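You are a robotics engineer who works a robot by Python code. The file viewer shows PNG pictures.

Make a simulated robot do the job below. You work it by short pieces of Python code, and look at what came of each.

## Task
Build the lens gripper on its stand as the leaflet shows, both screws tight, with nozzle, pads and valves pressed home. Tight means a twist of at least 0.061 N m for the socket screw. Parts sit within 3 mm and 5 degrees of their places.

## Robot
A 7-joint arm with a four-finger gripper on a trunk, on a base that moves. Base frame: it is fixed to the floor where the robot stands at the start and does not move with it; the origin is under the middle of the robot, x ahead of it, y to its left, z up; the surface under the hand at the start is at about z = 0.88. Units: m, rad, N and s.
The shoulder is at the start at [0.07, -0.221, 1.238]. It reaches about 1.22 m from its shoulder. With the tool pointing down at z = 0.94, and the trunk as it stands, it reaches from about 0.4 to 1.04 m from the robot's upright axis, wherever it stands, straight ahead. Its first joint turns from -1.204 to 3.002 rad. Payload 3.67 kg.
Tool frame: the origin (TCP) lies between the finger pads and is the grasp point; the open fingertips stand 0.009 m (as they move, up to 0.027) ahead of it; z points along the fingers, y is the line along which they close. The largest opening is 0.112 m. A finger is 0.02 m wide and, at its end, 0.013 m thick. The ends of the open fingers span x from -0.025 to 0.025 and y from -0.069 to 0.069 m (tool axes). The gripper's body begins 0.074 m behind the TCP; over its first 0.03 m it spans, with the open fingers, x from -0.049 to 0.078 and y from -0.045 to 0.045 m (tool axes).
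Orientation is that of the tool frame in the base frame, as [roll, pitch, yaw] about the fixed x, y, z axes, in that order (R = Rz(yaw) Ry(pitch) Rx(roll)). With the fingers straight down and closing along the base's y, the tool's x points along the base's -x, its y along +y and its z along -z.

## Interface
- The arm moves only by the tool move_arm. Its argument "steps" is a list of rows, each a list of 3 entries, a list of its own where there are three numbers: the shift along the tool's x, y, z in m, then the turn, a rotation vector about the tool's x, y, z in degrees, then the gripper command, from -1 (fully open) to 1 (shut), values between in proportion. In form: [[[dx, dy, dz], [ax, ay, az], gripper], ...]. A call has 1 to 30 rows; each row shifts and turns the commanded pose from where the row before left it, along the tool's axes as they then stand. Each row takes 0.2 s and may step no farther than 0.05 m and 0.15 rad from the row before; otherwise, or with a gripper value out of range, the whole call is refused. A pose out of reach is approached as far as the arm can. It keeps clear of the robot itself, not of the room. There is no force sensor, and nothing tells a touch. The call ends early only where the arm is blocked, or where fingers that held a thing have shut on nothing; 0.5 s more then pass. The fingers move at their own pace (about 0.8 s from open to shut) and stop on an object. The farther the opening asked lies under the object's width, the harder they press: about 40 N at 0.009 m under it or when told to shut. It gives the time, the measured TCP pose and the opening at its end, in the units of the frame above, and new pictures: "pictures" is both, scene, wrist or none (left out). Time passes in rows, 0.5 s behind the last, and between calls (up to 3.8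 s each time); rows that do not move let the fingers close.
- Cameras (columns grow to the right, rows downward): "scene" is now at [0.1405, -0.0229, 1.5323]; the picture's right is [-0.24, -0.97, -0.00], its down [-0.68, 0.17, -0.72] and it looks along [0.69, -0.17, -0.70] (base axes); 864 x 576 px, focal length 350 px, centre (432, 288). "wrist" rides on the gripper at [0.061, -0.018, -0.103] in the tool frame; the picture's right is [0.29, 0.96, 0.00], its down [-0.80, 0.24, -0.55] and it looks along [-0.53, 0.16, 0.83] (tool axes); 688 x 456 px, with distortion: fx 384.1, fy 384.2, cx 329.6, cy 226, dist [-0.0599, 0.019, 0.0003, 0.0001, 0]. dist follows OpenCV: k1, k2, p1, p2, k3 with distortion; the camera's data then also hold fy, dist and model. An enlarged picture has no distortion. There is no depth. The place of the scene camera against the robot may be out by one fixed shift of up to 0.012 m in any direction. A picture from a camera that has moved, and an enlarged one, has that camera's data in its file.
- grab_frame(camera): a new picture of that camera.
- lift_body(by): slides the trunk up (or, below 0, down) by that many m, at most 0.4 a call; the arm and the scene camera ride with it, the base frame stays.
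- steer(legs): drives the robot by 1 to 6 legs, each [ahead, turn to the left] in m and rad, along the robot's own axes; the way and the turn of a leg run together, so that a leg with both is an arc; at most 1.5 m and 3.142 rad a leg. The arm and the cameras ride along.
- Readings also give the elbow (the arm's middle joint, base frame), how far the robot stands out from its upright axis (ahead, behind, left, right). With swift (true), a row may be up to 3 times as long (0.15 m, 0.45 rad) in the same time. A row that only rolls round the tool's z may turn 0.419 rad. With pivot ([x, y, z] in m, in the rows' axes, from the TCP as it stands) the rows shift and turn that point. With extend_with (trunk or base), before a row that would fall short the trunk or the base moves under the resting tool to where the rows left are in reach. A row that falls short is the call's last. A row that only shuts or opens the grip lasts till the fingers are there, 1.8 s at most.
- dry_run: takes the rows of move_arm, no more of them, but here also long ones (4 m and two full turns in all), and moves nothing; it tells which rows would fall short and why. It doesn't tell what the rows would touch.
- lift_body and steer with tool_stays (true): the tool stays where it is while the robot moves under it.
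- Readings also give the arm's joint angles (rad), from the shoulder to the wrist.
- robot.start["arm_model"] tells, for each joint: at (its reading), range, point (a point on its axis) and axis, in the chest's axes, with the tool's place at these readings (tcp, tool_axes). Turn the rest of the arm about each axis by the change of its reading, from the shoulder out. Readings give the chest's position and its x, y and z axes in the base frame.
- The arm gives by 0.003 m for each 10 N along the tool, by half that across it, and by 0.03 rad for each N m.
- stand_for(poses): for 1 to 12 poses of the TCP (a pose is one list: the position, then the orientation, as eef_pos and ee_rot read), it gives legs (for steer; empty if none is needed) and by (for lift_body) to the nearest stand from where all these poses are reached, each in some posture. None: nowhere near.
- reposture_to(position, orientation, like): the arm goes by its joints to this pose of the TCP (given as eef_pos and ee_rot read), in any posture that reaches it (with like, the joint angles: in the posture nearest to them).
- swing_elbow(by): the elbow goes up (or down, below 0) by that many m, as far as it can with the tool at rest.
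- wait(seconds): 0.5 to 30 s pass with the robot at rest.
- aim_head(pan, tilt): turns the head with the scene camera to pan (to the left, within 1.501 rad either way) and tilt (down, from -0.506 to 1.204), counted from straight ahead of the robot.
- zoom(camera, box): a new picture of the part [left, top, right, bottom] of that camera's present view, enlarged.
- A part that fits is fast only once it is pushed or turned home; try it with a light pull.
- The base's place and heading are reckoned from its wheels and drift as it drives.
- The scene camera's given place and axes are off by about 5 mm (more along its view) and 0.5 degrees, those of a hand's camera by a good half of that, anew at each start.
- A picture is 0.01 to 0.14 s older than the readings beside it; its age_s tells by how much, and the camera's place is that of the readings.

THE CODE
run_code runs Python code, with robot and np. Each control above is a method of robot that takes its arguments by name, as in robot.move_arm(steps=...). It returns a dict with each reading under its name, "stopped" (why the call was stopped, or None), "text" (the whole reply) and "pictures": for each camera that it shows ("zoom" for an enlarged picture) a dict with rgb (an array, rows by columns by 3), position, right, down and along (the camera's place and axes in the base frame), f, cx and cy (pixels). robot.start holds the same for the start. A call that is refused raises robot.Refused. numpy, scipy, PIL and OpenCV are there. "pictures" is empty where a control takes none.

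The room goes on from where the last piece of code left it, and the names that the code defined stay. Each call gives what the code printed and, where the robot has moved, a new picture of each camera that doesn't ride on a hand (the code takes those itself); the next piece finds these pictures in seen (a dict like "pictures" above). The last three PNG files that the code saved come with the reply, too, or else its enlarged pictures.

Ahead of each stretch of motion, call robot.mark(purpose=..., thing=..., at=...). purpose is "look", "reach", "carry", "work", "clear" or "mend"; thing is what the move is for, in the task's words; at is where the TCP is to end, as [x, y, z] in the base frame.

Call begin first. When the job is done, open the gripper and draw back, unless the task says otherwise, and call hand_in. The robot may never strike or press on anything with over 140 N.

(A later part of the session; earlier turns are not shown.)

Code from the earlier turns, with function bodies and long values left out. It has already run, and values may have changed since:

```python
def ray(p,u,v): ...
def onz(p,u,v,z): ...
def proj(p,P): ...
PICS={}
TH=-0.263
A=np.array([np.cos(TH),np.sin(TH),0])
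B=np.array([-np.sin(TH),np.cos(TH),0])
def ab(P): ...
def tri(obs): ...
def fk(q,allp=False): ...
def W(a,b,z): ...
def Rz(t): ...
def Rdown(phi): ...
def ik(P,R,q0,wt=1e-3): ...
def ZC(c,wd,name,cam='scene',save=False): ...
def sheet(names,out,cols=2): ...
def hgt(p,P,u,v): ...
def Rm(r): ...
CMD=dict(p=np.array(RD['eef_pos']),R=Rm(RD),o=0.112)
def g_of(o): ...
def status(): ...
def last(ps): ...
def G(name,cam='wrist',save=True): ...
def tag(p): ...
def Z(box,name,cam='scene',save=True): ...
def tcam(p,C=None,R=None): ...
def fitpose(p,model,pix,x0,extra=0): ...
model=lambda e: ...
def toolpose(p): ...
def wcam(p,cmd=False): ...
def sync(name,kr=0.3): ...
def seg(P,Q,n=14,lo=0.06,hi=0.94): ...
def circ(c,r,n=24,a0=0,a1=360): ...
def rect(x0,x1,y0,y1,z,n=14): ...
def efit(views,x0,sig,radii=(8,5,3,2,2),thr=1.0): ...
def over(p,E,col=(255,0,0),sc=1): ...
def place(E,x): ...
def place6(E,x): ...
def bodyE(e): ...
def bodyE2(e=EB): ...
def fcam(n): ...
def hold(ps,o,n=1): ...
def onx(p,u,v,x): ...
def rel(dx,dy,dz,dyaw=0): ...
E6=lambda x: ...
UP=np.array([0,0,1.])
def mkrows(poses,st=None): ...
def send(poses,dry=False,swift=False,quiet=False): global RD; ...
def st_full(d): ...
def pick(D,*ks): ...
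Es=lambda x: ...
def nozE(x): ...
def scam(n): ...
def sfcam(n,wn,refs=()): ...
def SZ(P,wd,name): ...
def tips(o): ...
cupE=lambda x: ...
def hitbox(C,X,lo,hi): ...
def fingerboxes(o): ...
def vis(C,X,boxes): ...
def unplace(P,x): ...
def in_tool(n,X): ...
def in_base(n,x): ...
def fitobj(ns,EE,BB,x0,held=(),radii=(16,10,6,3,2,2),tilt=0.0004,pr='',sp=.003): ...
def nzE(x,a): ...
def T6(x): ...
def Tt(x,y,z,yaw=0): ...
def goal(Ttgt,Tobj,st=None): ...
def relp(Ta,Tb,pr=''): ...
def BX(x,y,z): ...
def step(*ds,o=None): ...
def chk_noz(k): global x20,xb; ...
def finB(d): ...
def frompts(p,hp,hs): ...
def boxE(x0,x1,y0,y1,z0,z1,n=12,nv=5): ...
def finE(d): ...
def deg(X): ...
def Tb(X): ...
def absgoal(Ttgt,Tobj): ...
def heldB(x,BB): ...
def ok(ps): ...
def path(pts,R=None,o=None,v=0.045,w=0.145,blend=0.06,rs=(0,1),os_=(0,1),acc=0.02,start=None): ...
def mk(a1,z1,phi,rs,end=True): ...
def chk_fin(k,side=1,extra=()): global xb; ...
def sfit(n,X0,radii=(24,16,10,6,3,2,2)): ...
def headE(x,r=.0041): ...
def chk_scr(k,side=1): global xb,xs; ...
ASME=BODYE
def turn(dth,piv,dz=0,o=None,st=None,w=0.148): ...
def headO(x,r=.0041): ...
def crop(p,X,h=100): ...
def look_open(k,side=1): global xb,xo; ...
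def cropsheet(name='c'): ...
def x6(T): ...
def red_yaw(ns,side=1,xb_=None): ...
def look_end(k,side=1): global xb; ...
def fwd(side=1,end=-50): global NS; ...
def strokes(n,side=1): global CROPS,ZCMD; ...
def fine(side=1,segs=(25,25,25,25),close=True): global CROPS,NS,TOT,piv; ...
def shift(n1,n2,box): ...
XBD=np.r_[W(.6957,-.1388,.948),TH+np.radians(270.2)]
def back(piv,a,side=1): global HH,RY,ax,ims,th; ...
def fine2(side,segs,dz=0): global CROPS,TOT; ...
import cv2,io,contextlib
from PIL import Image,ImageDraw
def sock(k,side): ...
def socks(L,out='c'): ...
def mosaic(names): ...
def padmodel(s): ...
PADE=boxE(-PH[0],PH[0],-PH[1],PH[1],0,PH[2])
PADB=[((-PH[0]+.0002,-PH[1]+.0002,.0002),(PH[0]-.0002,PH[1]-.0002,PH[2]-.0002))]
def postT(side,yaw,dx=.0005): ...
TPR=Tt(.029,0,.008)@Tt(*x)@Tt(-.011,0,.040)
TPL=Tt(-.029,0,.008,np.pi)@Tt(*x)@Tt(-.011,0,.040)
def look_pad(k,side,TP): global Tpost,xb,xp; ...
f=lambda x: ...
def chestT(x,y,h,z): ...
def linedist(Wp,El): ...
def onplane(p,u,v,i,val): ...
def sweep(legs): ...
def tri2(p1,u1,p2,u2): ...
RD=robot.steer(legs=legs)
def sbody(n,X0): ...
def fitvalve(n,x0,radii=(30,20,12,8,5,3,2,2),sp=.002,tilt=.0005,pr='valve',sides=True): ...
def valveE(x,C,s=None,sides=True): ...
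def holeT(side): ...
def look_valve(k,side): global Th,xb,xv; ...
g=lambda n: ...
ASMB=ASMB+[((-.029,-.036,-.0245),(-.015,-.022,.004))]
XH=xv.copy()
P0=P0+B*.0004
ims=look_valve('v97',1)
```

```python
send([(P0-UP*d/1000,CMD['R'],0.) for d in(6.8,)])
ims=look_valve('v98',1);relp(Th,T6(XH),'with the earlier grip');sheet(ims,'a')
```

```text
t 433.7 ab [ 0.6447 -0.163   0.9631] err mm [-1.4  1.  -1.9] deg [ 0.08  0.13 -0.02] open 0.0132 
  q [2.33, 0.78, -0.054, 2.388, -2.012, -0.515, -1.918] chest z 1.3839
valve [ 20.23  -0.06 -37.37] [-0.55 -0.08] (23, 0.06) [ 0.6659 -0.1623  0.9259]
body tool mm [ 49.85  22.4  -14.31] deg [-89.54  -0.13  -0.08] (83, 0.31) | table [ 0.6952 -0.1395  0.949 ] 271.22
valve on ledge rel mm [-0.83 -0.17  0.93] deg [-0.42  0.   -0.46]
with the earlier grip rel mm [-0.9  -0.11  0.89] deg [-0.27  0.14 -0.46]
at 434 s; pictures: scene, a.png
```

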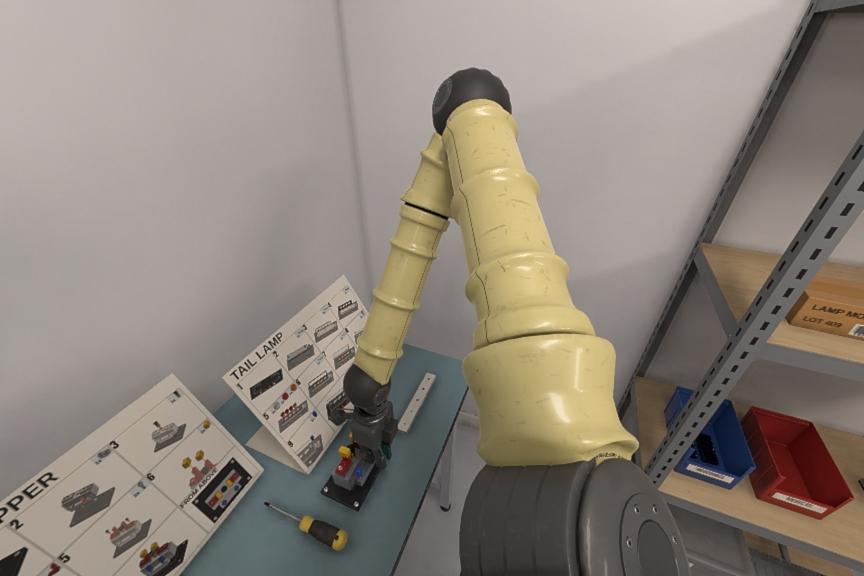

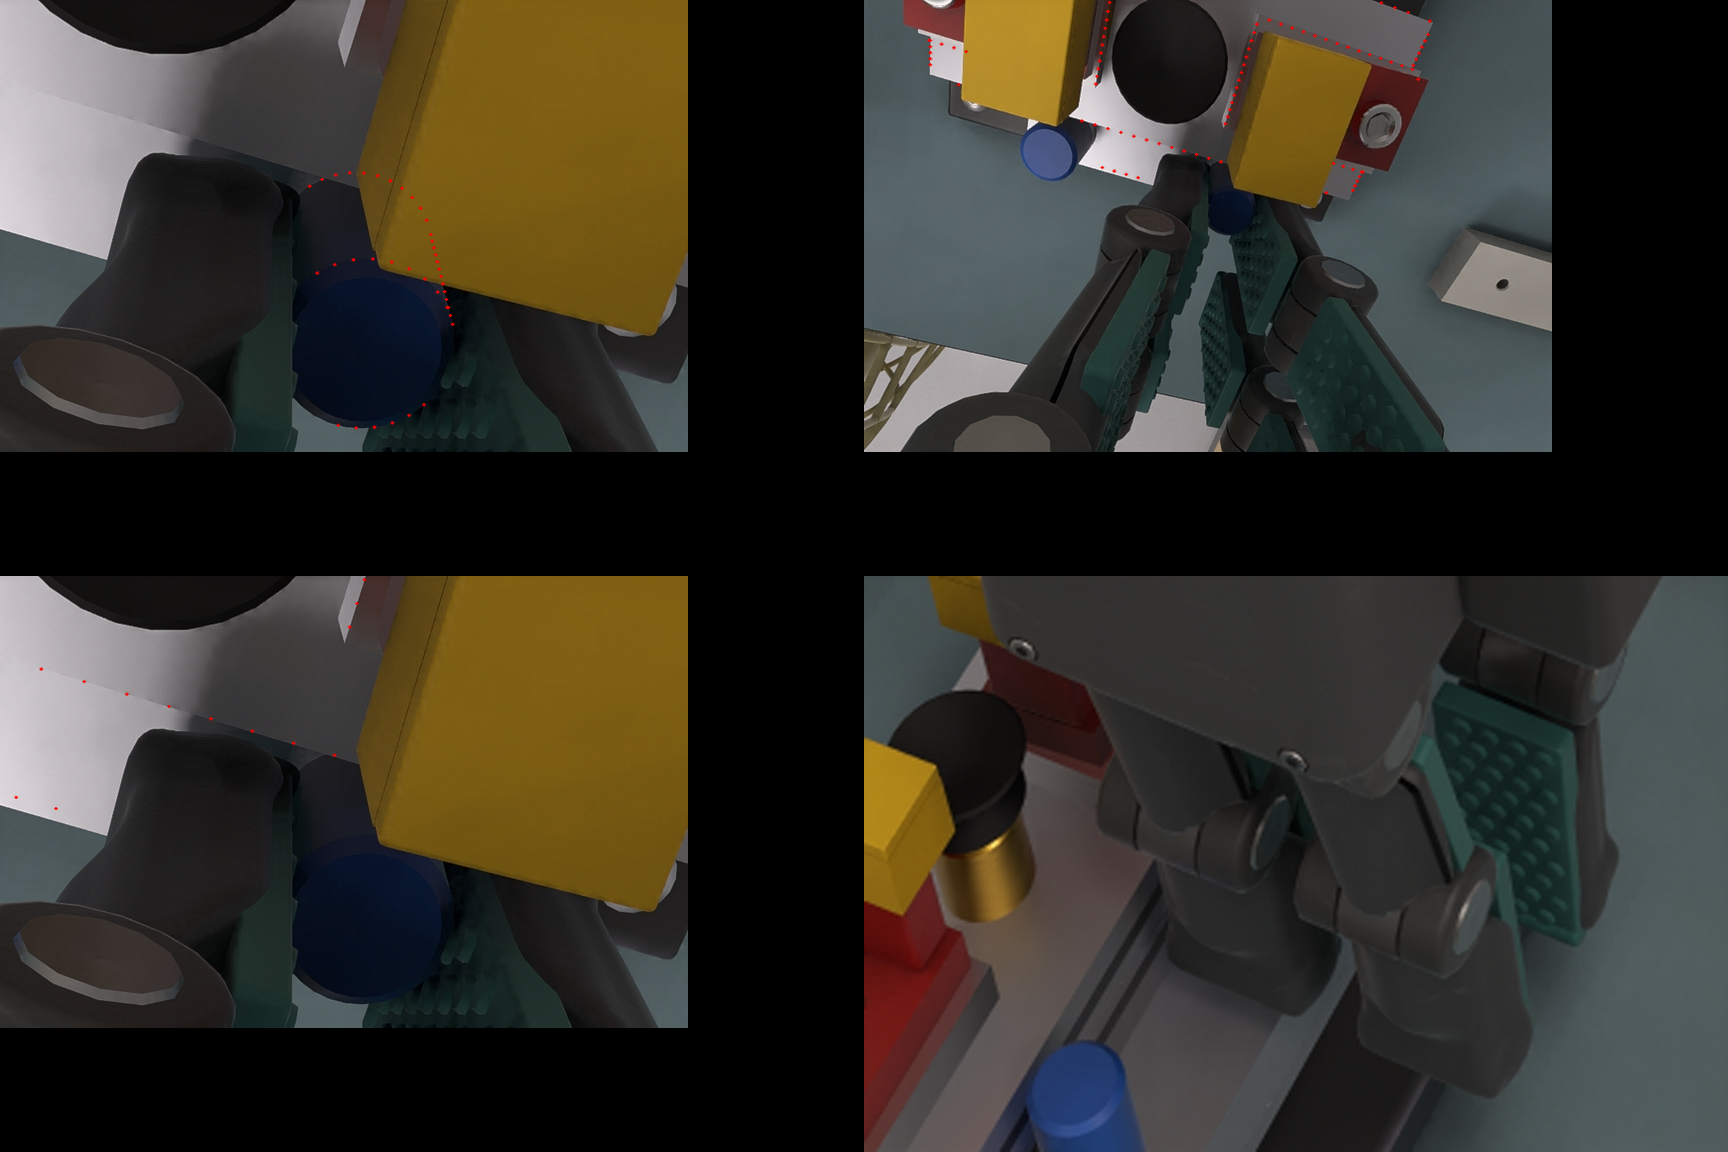

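```python
ps0=[(P0+A*e/1000-UP*d/1000,CMD['R'],0.) for d,e in((9.5,0),(12,.1),(14.5,.4),(16.5,.6),(16.5,.6),(13.5,.3),(11,0))]
send(ps0,quiet=True)
ps0=hold([],.026,2);Pe=W(.645,-.31,1.10)
ps=ps0+path([CMD['p']+UP*.075-A*.003,Pe],o=.09,os_=(.3,1),start=last(ps0),blend=.04,acc=.006)
print(len(ps),ok(ps))
robot.mark(purpose='clear',thing='lens gripper',at=list(map(float,Pe)))
send(ps)
G('w99',save=False);c=proj(wcam('w99'),XBD[:3]);print(c)
ZC((max(c[0],115),max(c[1],77)),230,'w99z','wrist')
SZ(XBD[:3]-UP*.005,100,'s99');SZ(XBD[:3]+BX(0,-29,-15),45,'s99v');SZ(XBD[:3]+BX(0,0,25),65,'s99p')
sheet(['s99','s99v','s99p','w99z'],'a')
```

```text
18 every row is in reach
t 439.8 ab [ 0.6439 -0.3078  1.0994] err mm [-1.1  2.2 -0.6] deg [-0.05  0.02 -0.19] open 0.0907 
  q [2.882, 0.787, -0.436, 2.276, -1.229, -0.574, -2.894] chest z 1.3828
[ 66.7697 -83.8885]
at 440 s; pictures: scene, a.png
```

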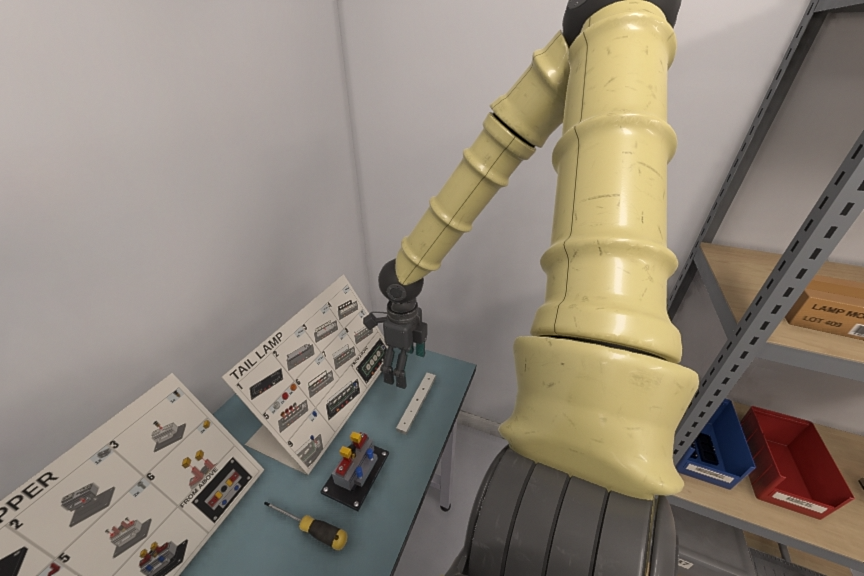

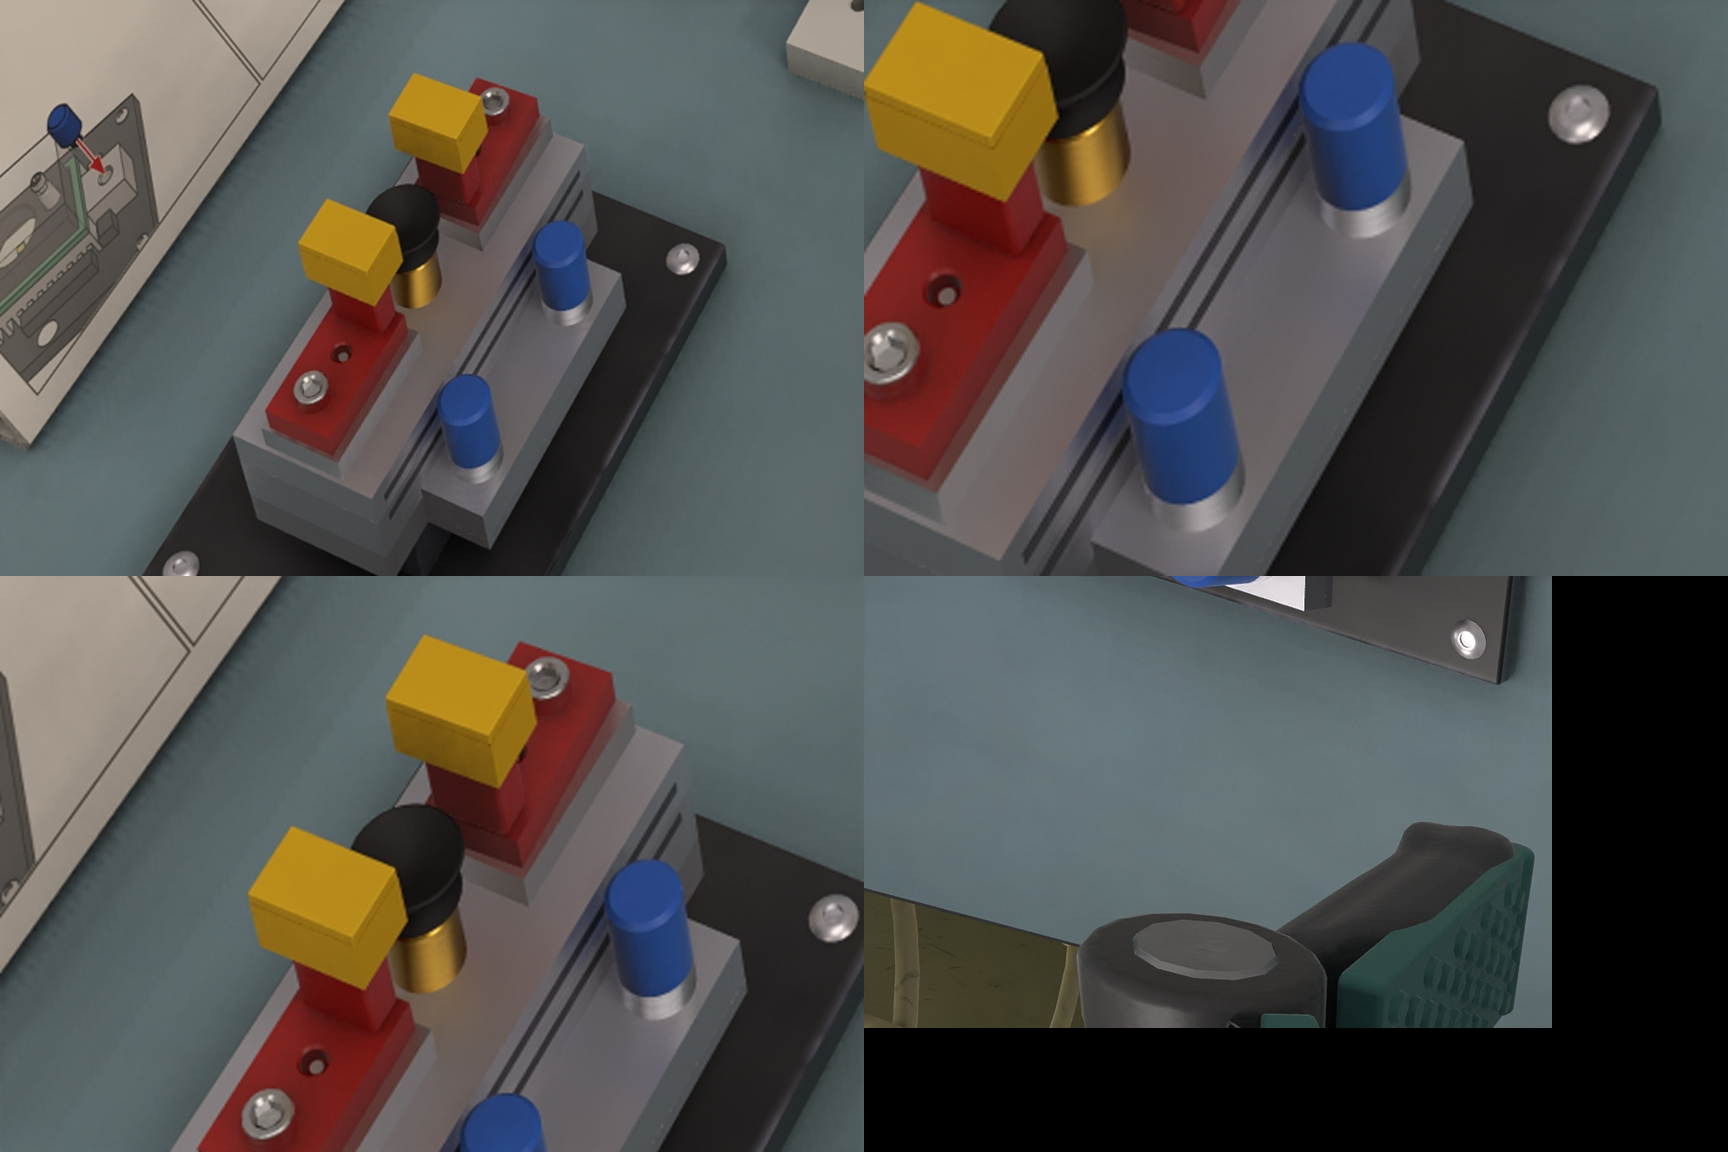

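```python
BB=ASMB+[((.015,-.036,-.0245),(.029,-.022,.004))]
def sbody6(n):
    p=scam(n);x0=np.r_[XBD[:4],0,0];m=vis(unplace(p['position'],x0),ASME[:,0],BB)
    x,q=efit([(p,lambda x:place6(ASME[m],x))],x0,[.004,.004,1e-5,.02,1e-5,1e-5],radii=(40,25,16,10,6,3))
    x,q=efit([(p,lambda x:place6(ASME[m],x))],x,[.004,.004,1e-5,.02,.01,.01],radii=(4,3,2,2));print(n,ab(x[:3]),round(np.degrees(x[3]-TH)%360,2),'tilt',np.degrees(x[4:]).round(2),q);return x
sbody6('s72');xs=sbody6('s99');p=scam('s99');Tbd=T6(xs);EE=[]
for side in(-1,1):
    x0=x6(Tbd@holeT(side));E=lambda d:valveE(x0+np.r_[d[:3],0,0,0],p['position'])
    d,q=efit([(p,E)],[0,0,0],[.00003,.00003,.002],radii=(6,4,3,2,2));print('valve',side,(d*1000).round(2),q);EE.append(E(d))
    T0=Tbd@(TPR if side>0 else TPL)@Tt(0,0,-.0128);x0=x6(T0);m=vis(unplace(p['position'],x0),PADE[:,0],PADB);E=lambda d:place6(place(PADE[m],d),x0)
    d,q=efit([(p,E)],[0,0,0,0],[.00005,.00005,.002,.05],radii=(6,4,3,2,2));EE.append(E(d));relp(Tbd@Tt(side*.018,0,.035,0 if side>0 else np.pi),T0@Tt(*d),'pad %d'%side)
EE.append(place6(circ((0,0,.029),.0094),xs))
for side in(-1,1): EE.append(place6(circ((side*.041,0,.0208),.0041,16),xs))
Image.fromarray(over(p,np.vstack(EE),sc=2)).save('a.png')
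out=[]
def sockp(p,T,side,lab):
    g=np.linspace(-.005,.005,300);X,Y=np.meshgrid(g,-g);P=np.c_[X.ravel()+side*.041,Y.ravel(),np.full(X.size,.0205),np.ones(X.size)]@T.T
    uv=proj(p,P[:,:3]).reshape(300,300,2).astype(np.float32);I=Image.fromarray((255*(cv2.remap(p['rgb'],uv[...,0],uv[...,1],cv2.INTER_CUBIC)/255.)**.7).astype(np.uint8));ImageDraw.Draw(I).text((3,3),lab,fill=(255,255,0));return np.array(I)
for side,ks in((1,['F15_90','p70']),(-1,['F115_42','p81'])):
    out+=[sock(k,side) for k in ks]
    SZ(XBD[:3]+BX(side*41,0,21),30,'fs%d'%side);out.append(sockp(scam('fs%d'%side),Tbd,side,'now'))
sheet(out,'c',3)
```

```text
s72 [ 0.6969 -0.1379  0.948 ] 270.38 tilt [0.37 0.23] (231, 0.01)
s99 [ 0.6968 -0.1372  0.948 ] 270.38 tilt [0.36 0.23] (253, 0.01)
valve -1 [0.03 0.02 0.25] (68, 0.75)
pad -1 rel mm [ 0.47 -0.32  0.39] deg [-0.    0.    0.63]
valve 1 [ 0.02  0.01 -0.26] (68, 0.51)
pad 1 rel mm [ 0.63 -0.56  0.72] deg [ 0.   -0.    2.32]
at 440 s; pictures: a.png, c.png
```

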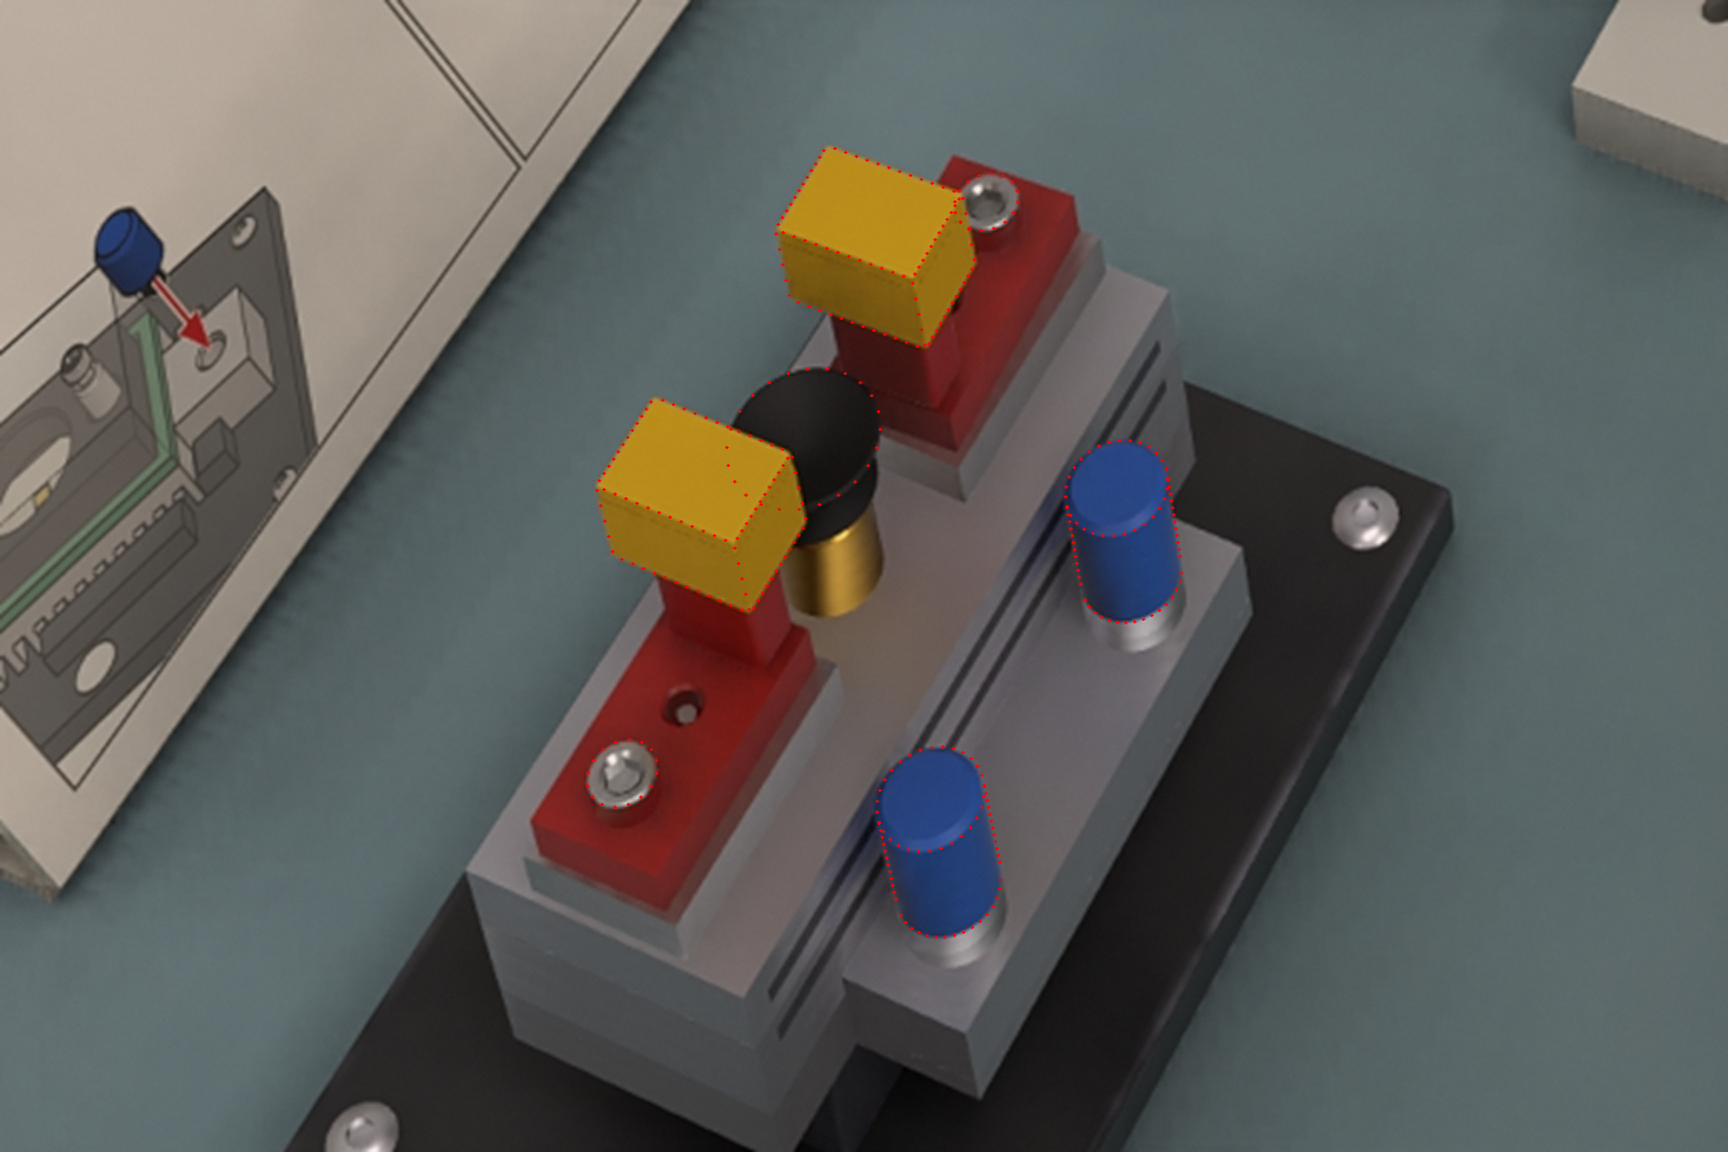

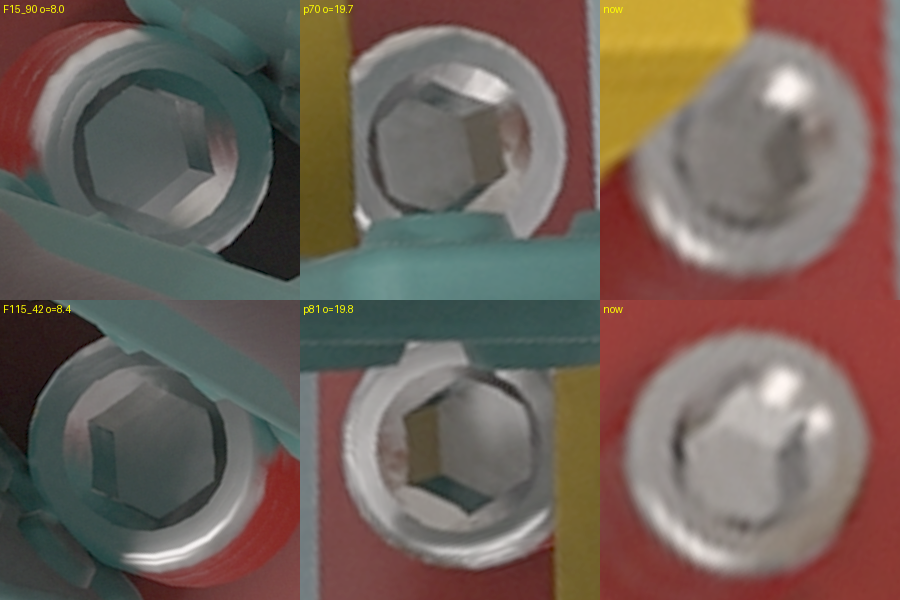

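```python
ks=list(PICS);i=ks.index('F15_90b');print(ks[i:i+8])
for n in['F15_90','t1']:
    if n+'b' in PICS:
        q=PICS[n+'b'];x_,_=fitobj([n+'b'],ASME,ASMB[:9],in_tool(n+'b',XBD),radii=(10,8,6,3,2,2))
        print(n,'cmd z',q['cmd']['p'][2].round(4),'z',q['rd']['eef_pos'][2],'open',q['rd']['opening'],'red finger top in tool',((T6(x_)@[.041,0,.016,1])[:3]*1000).round(2))
SZ(W(.9402,-.0845,1.144),60,'cl');SZ(W(.9488,-.5099,1.1398),60,'cr')
sheet([k for k in['F15_90f','t1f','cl','cr'] if k in PICS],'a')
```

```text
['F15_90b', 't1f', 't1b', 'w50', 'w50_z', 's50', 'w51_z', 's51']
 tool mm [ 53.06  25.79 -45.79] deg [-141.15   -0.17   -0.01] (115, 0.02) | table [ 0.6945 -0.1386  0.9485] 270.34
F15_90 cmd z 0.9962 z 0.9944 open 0.008 red finger top in tool [ 21.13   0.12 -29.72]
 tool mm [ 52.91  25.88 -45.98] deg [-141.1     0.06    0.43] (114, 0.02) | table [ 0.6945 -0.1385  0.9484] 270.32
t1 cmd z 0.9887 z 0.9942 open 0.008 red finger top in tool [ 21.12   0.11 -29.77]
at 440 s; pictures: a.png
```

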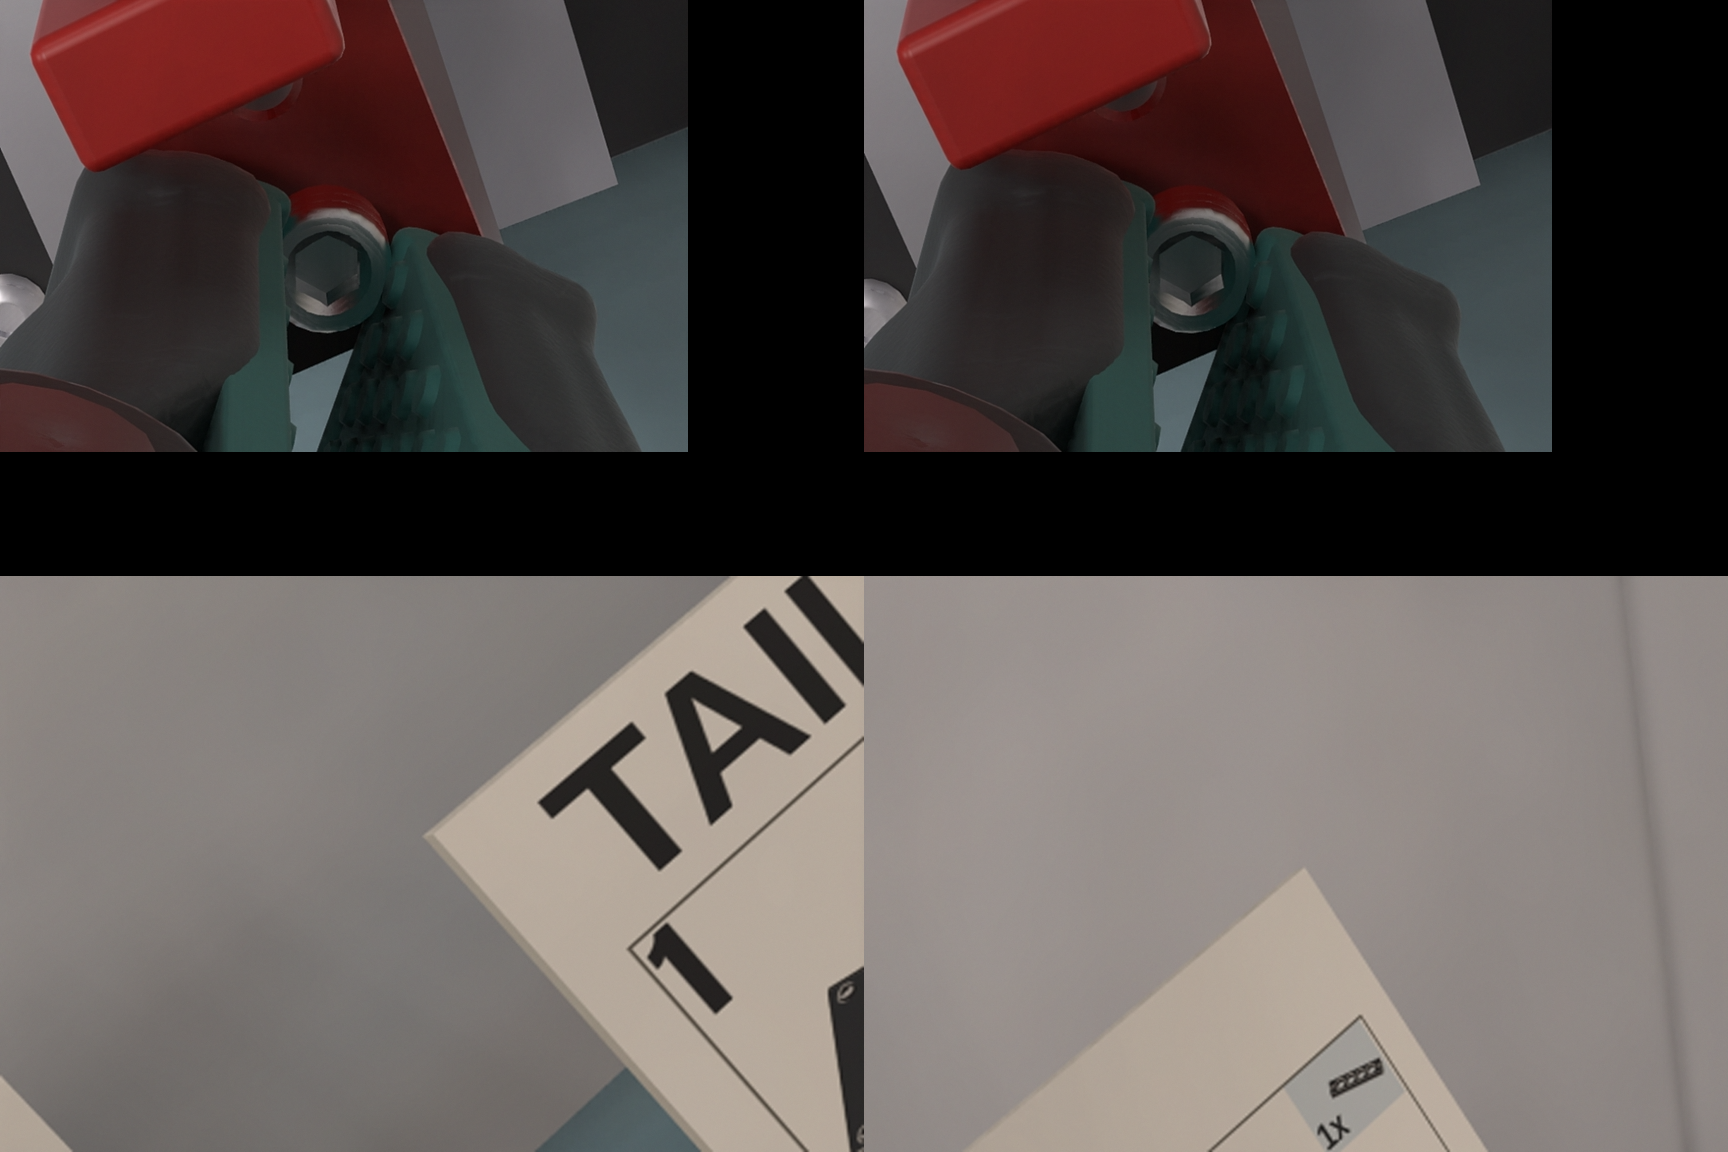

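Request:
hand_in()

```text
Handed in.
```

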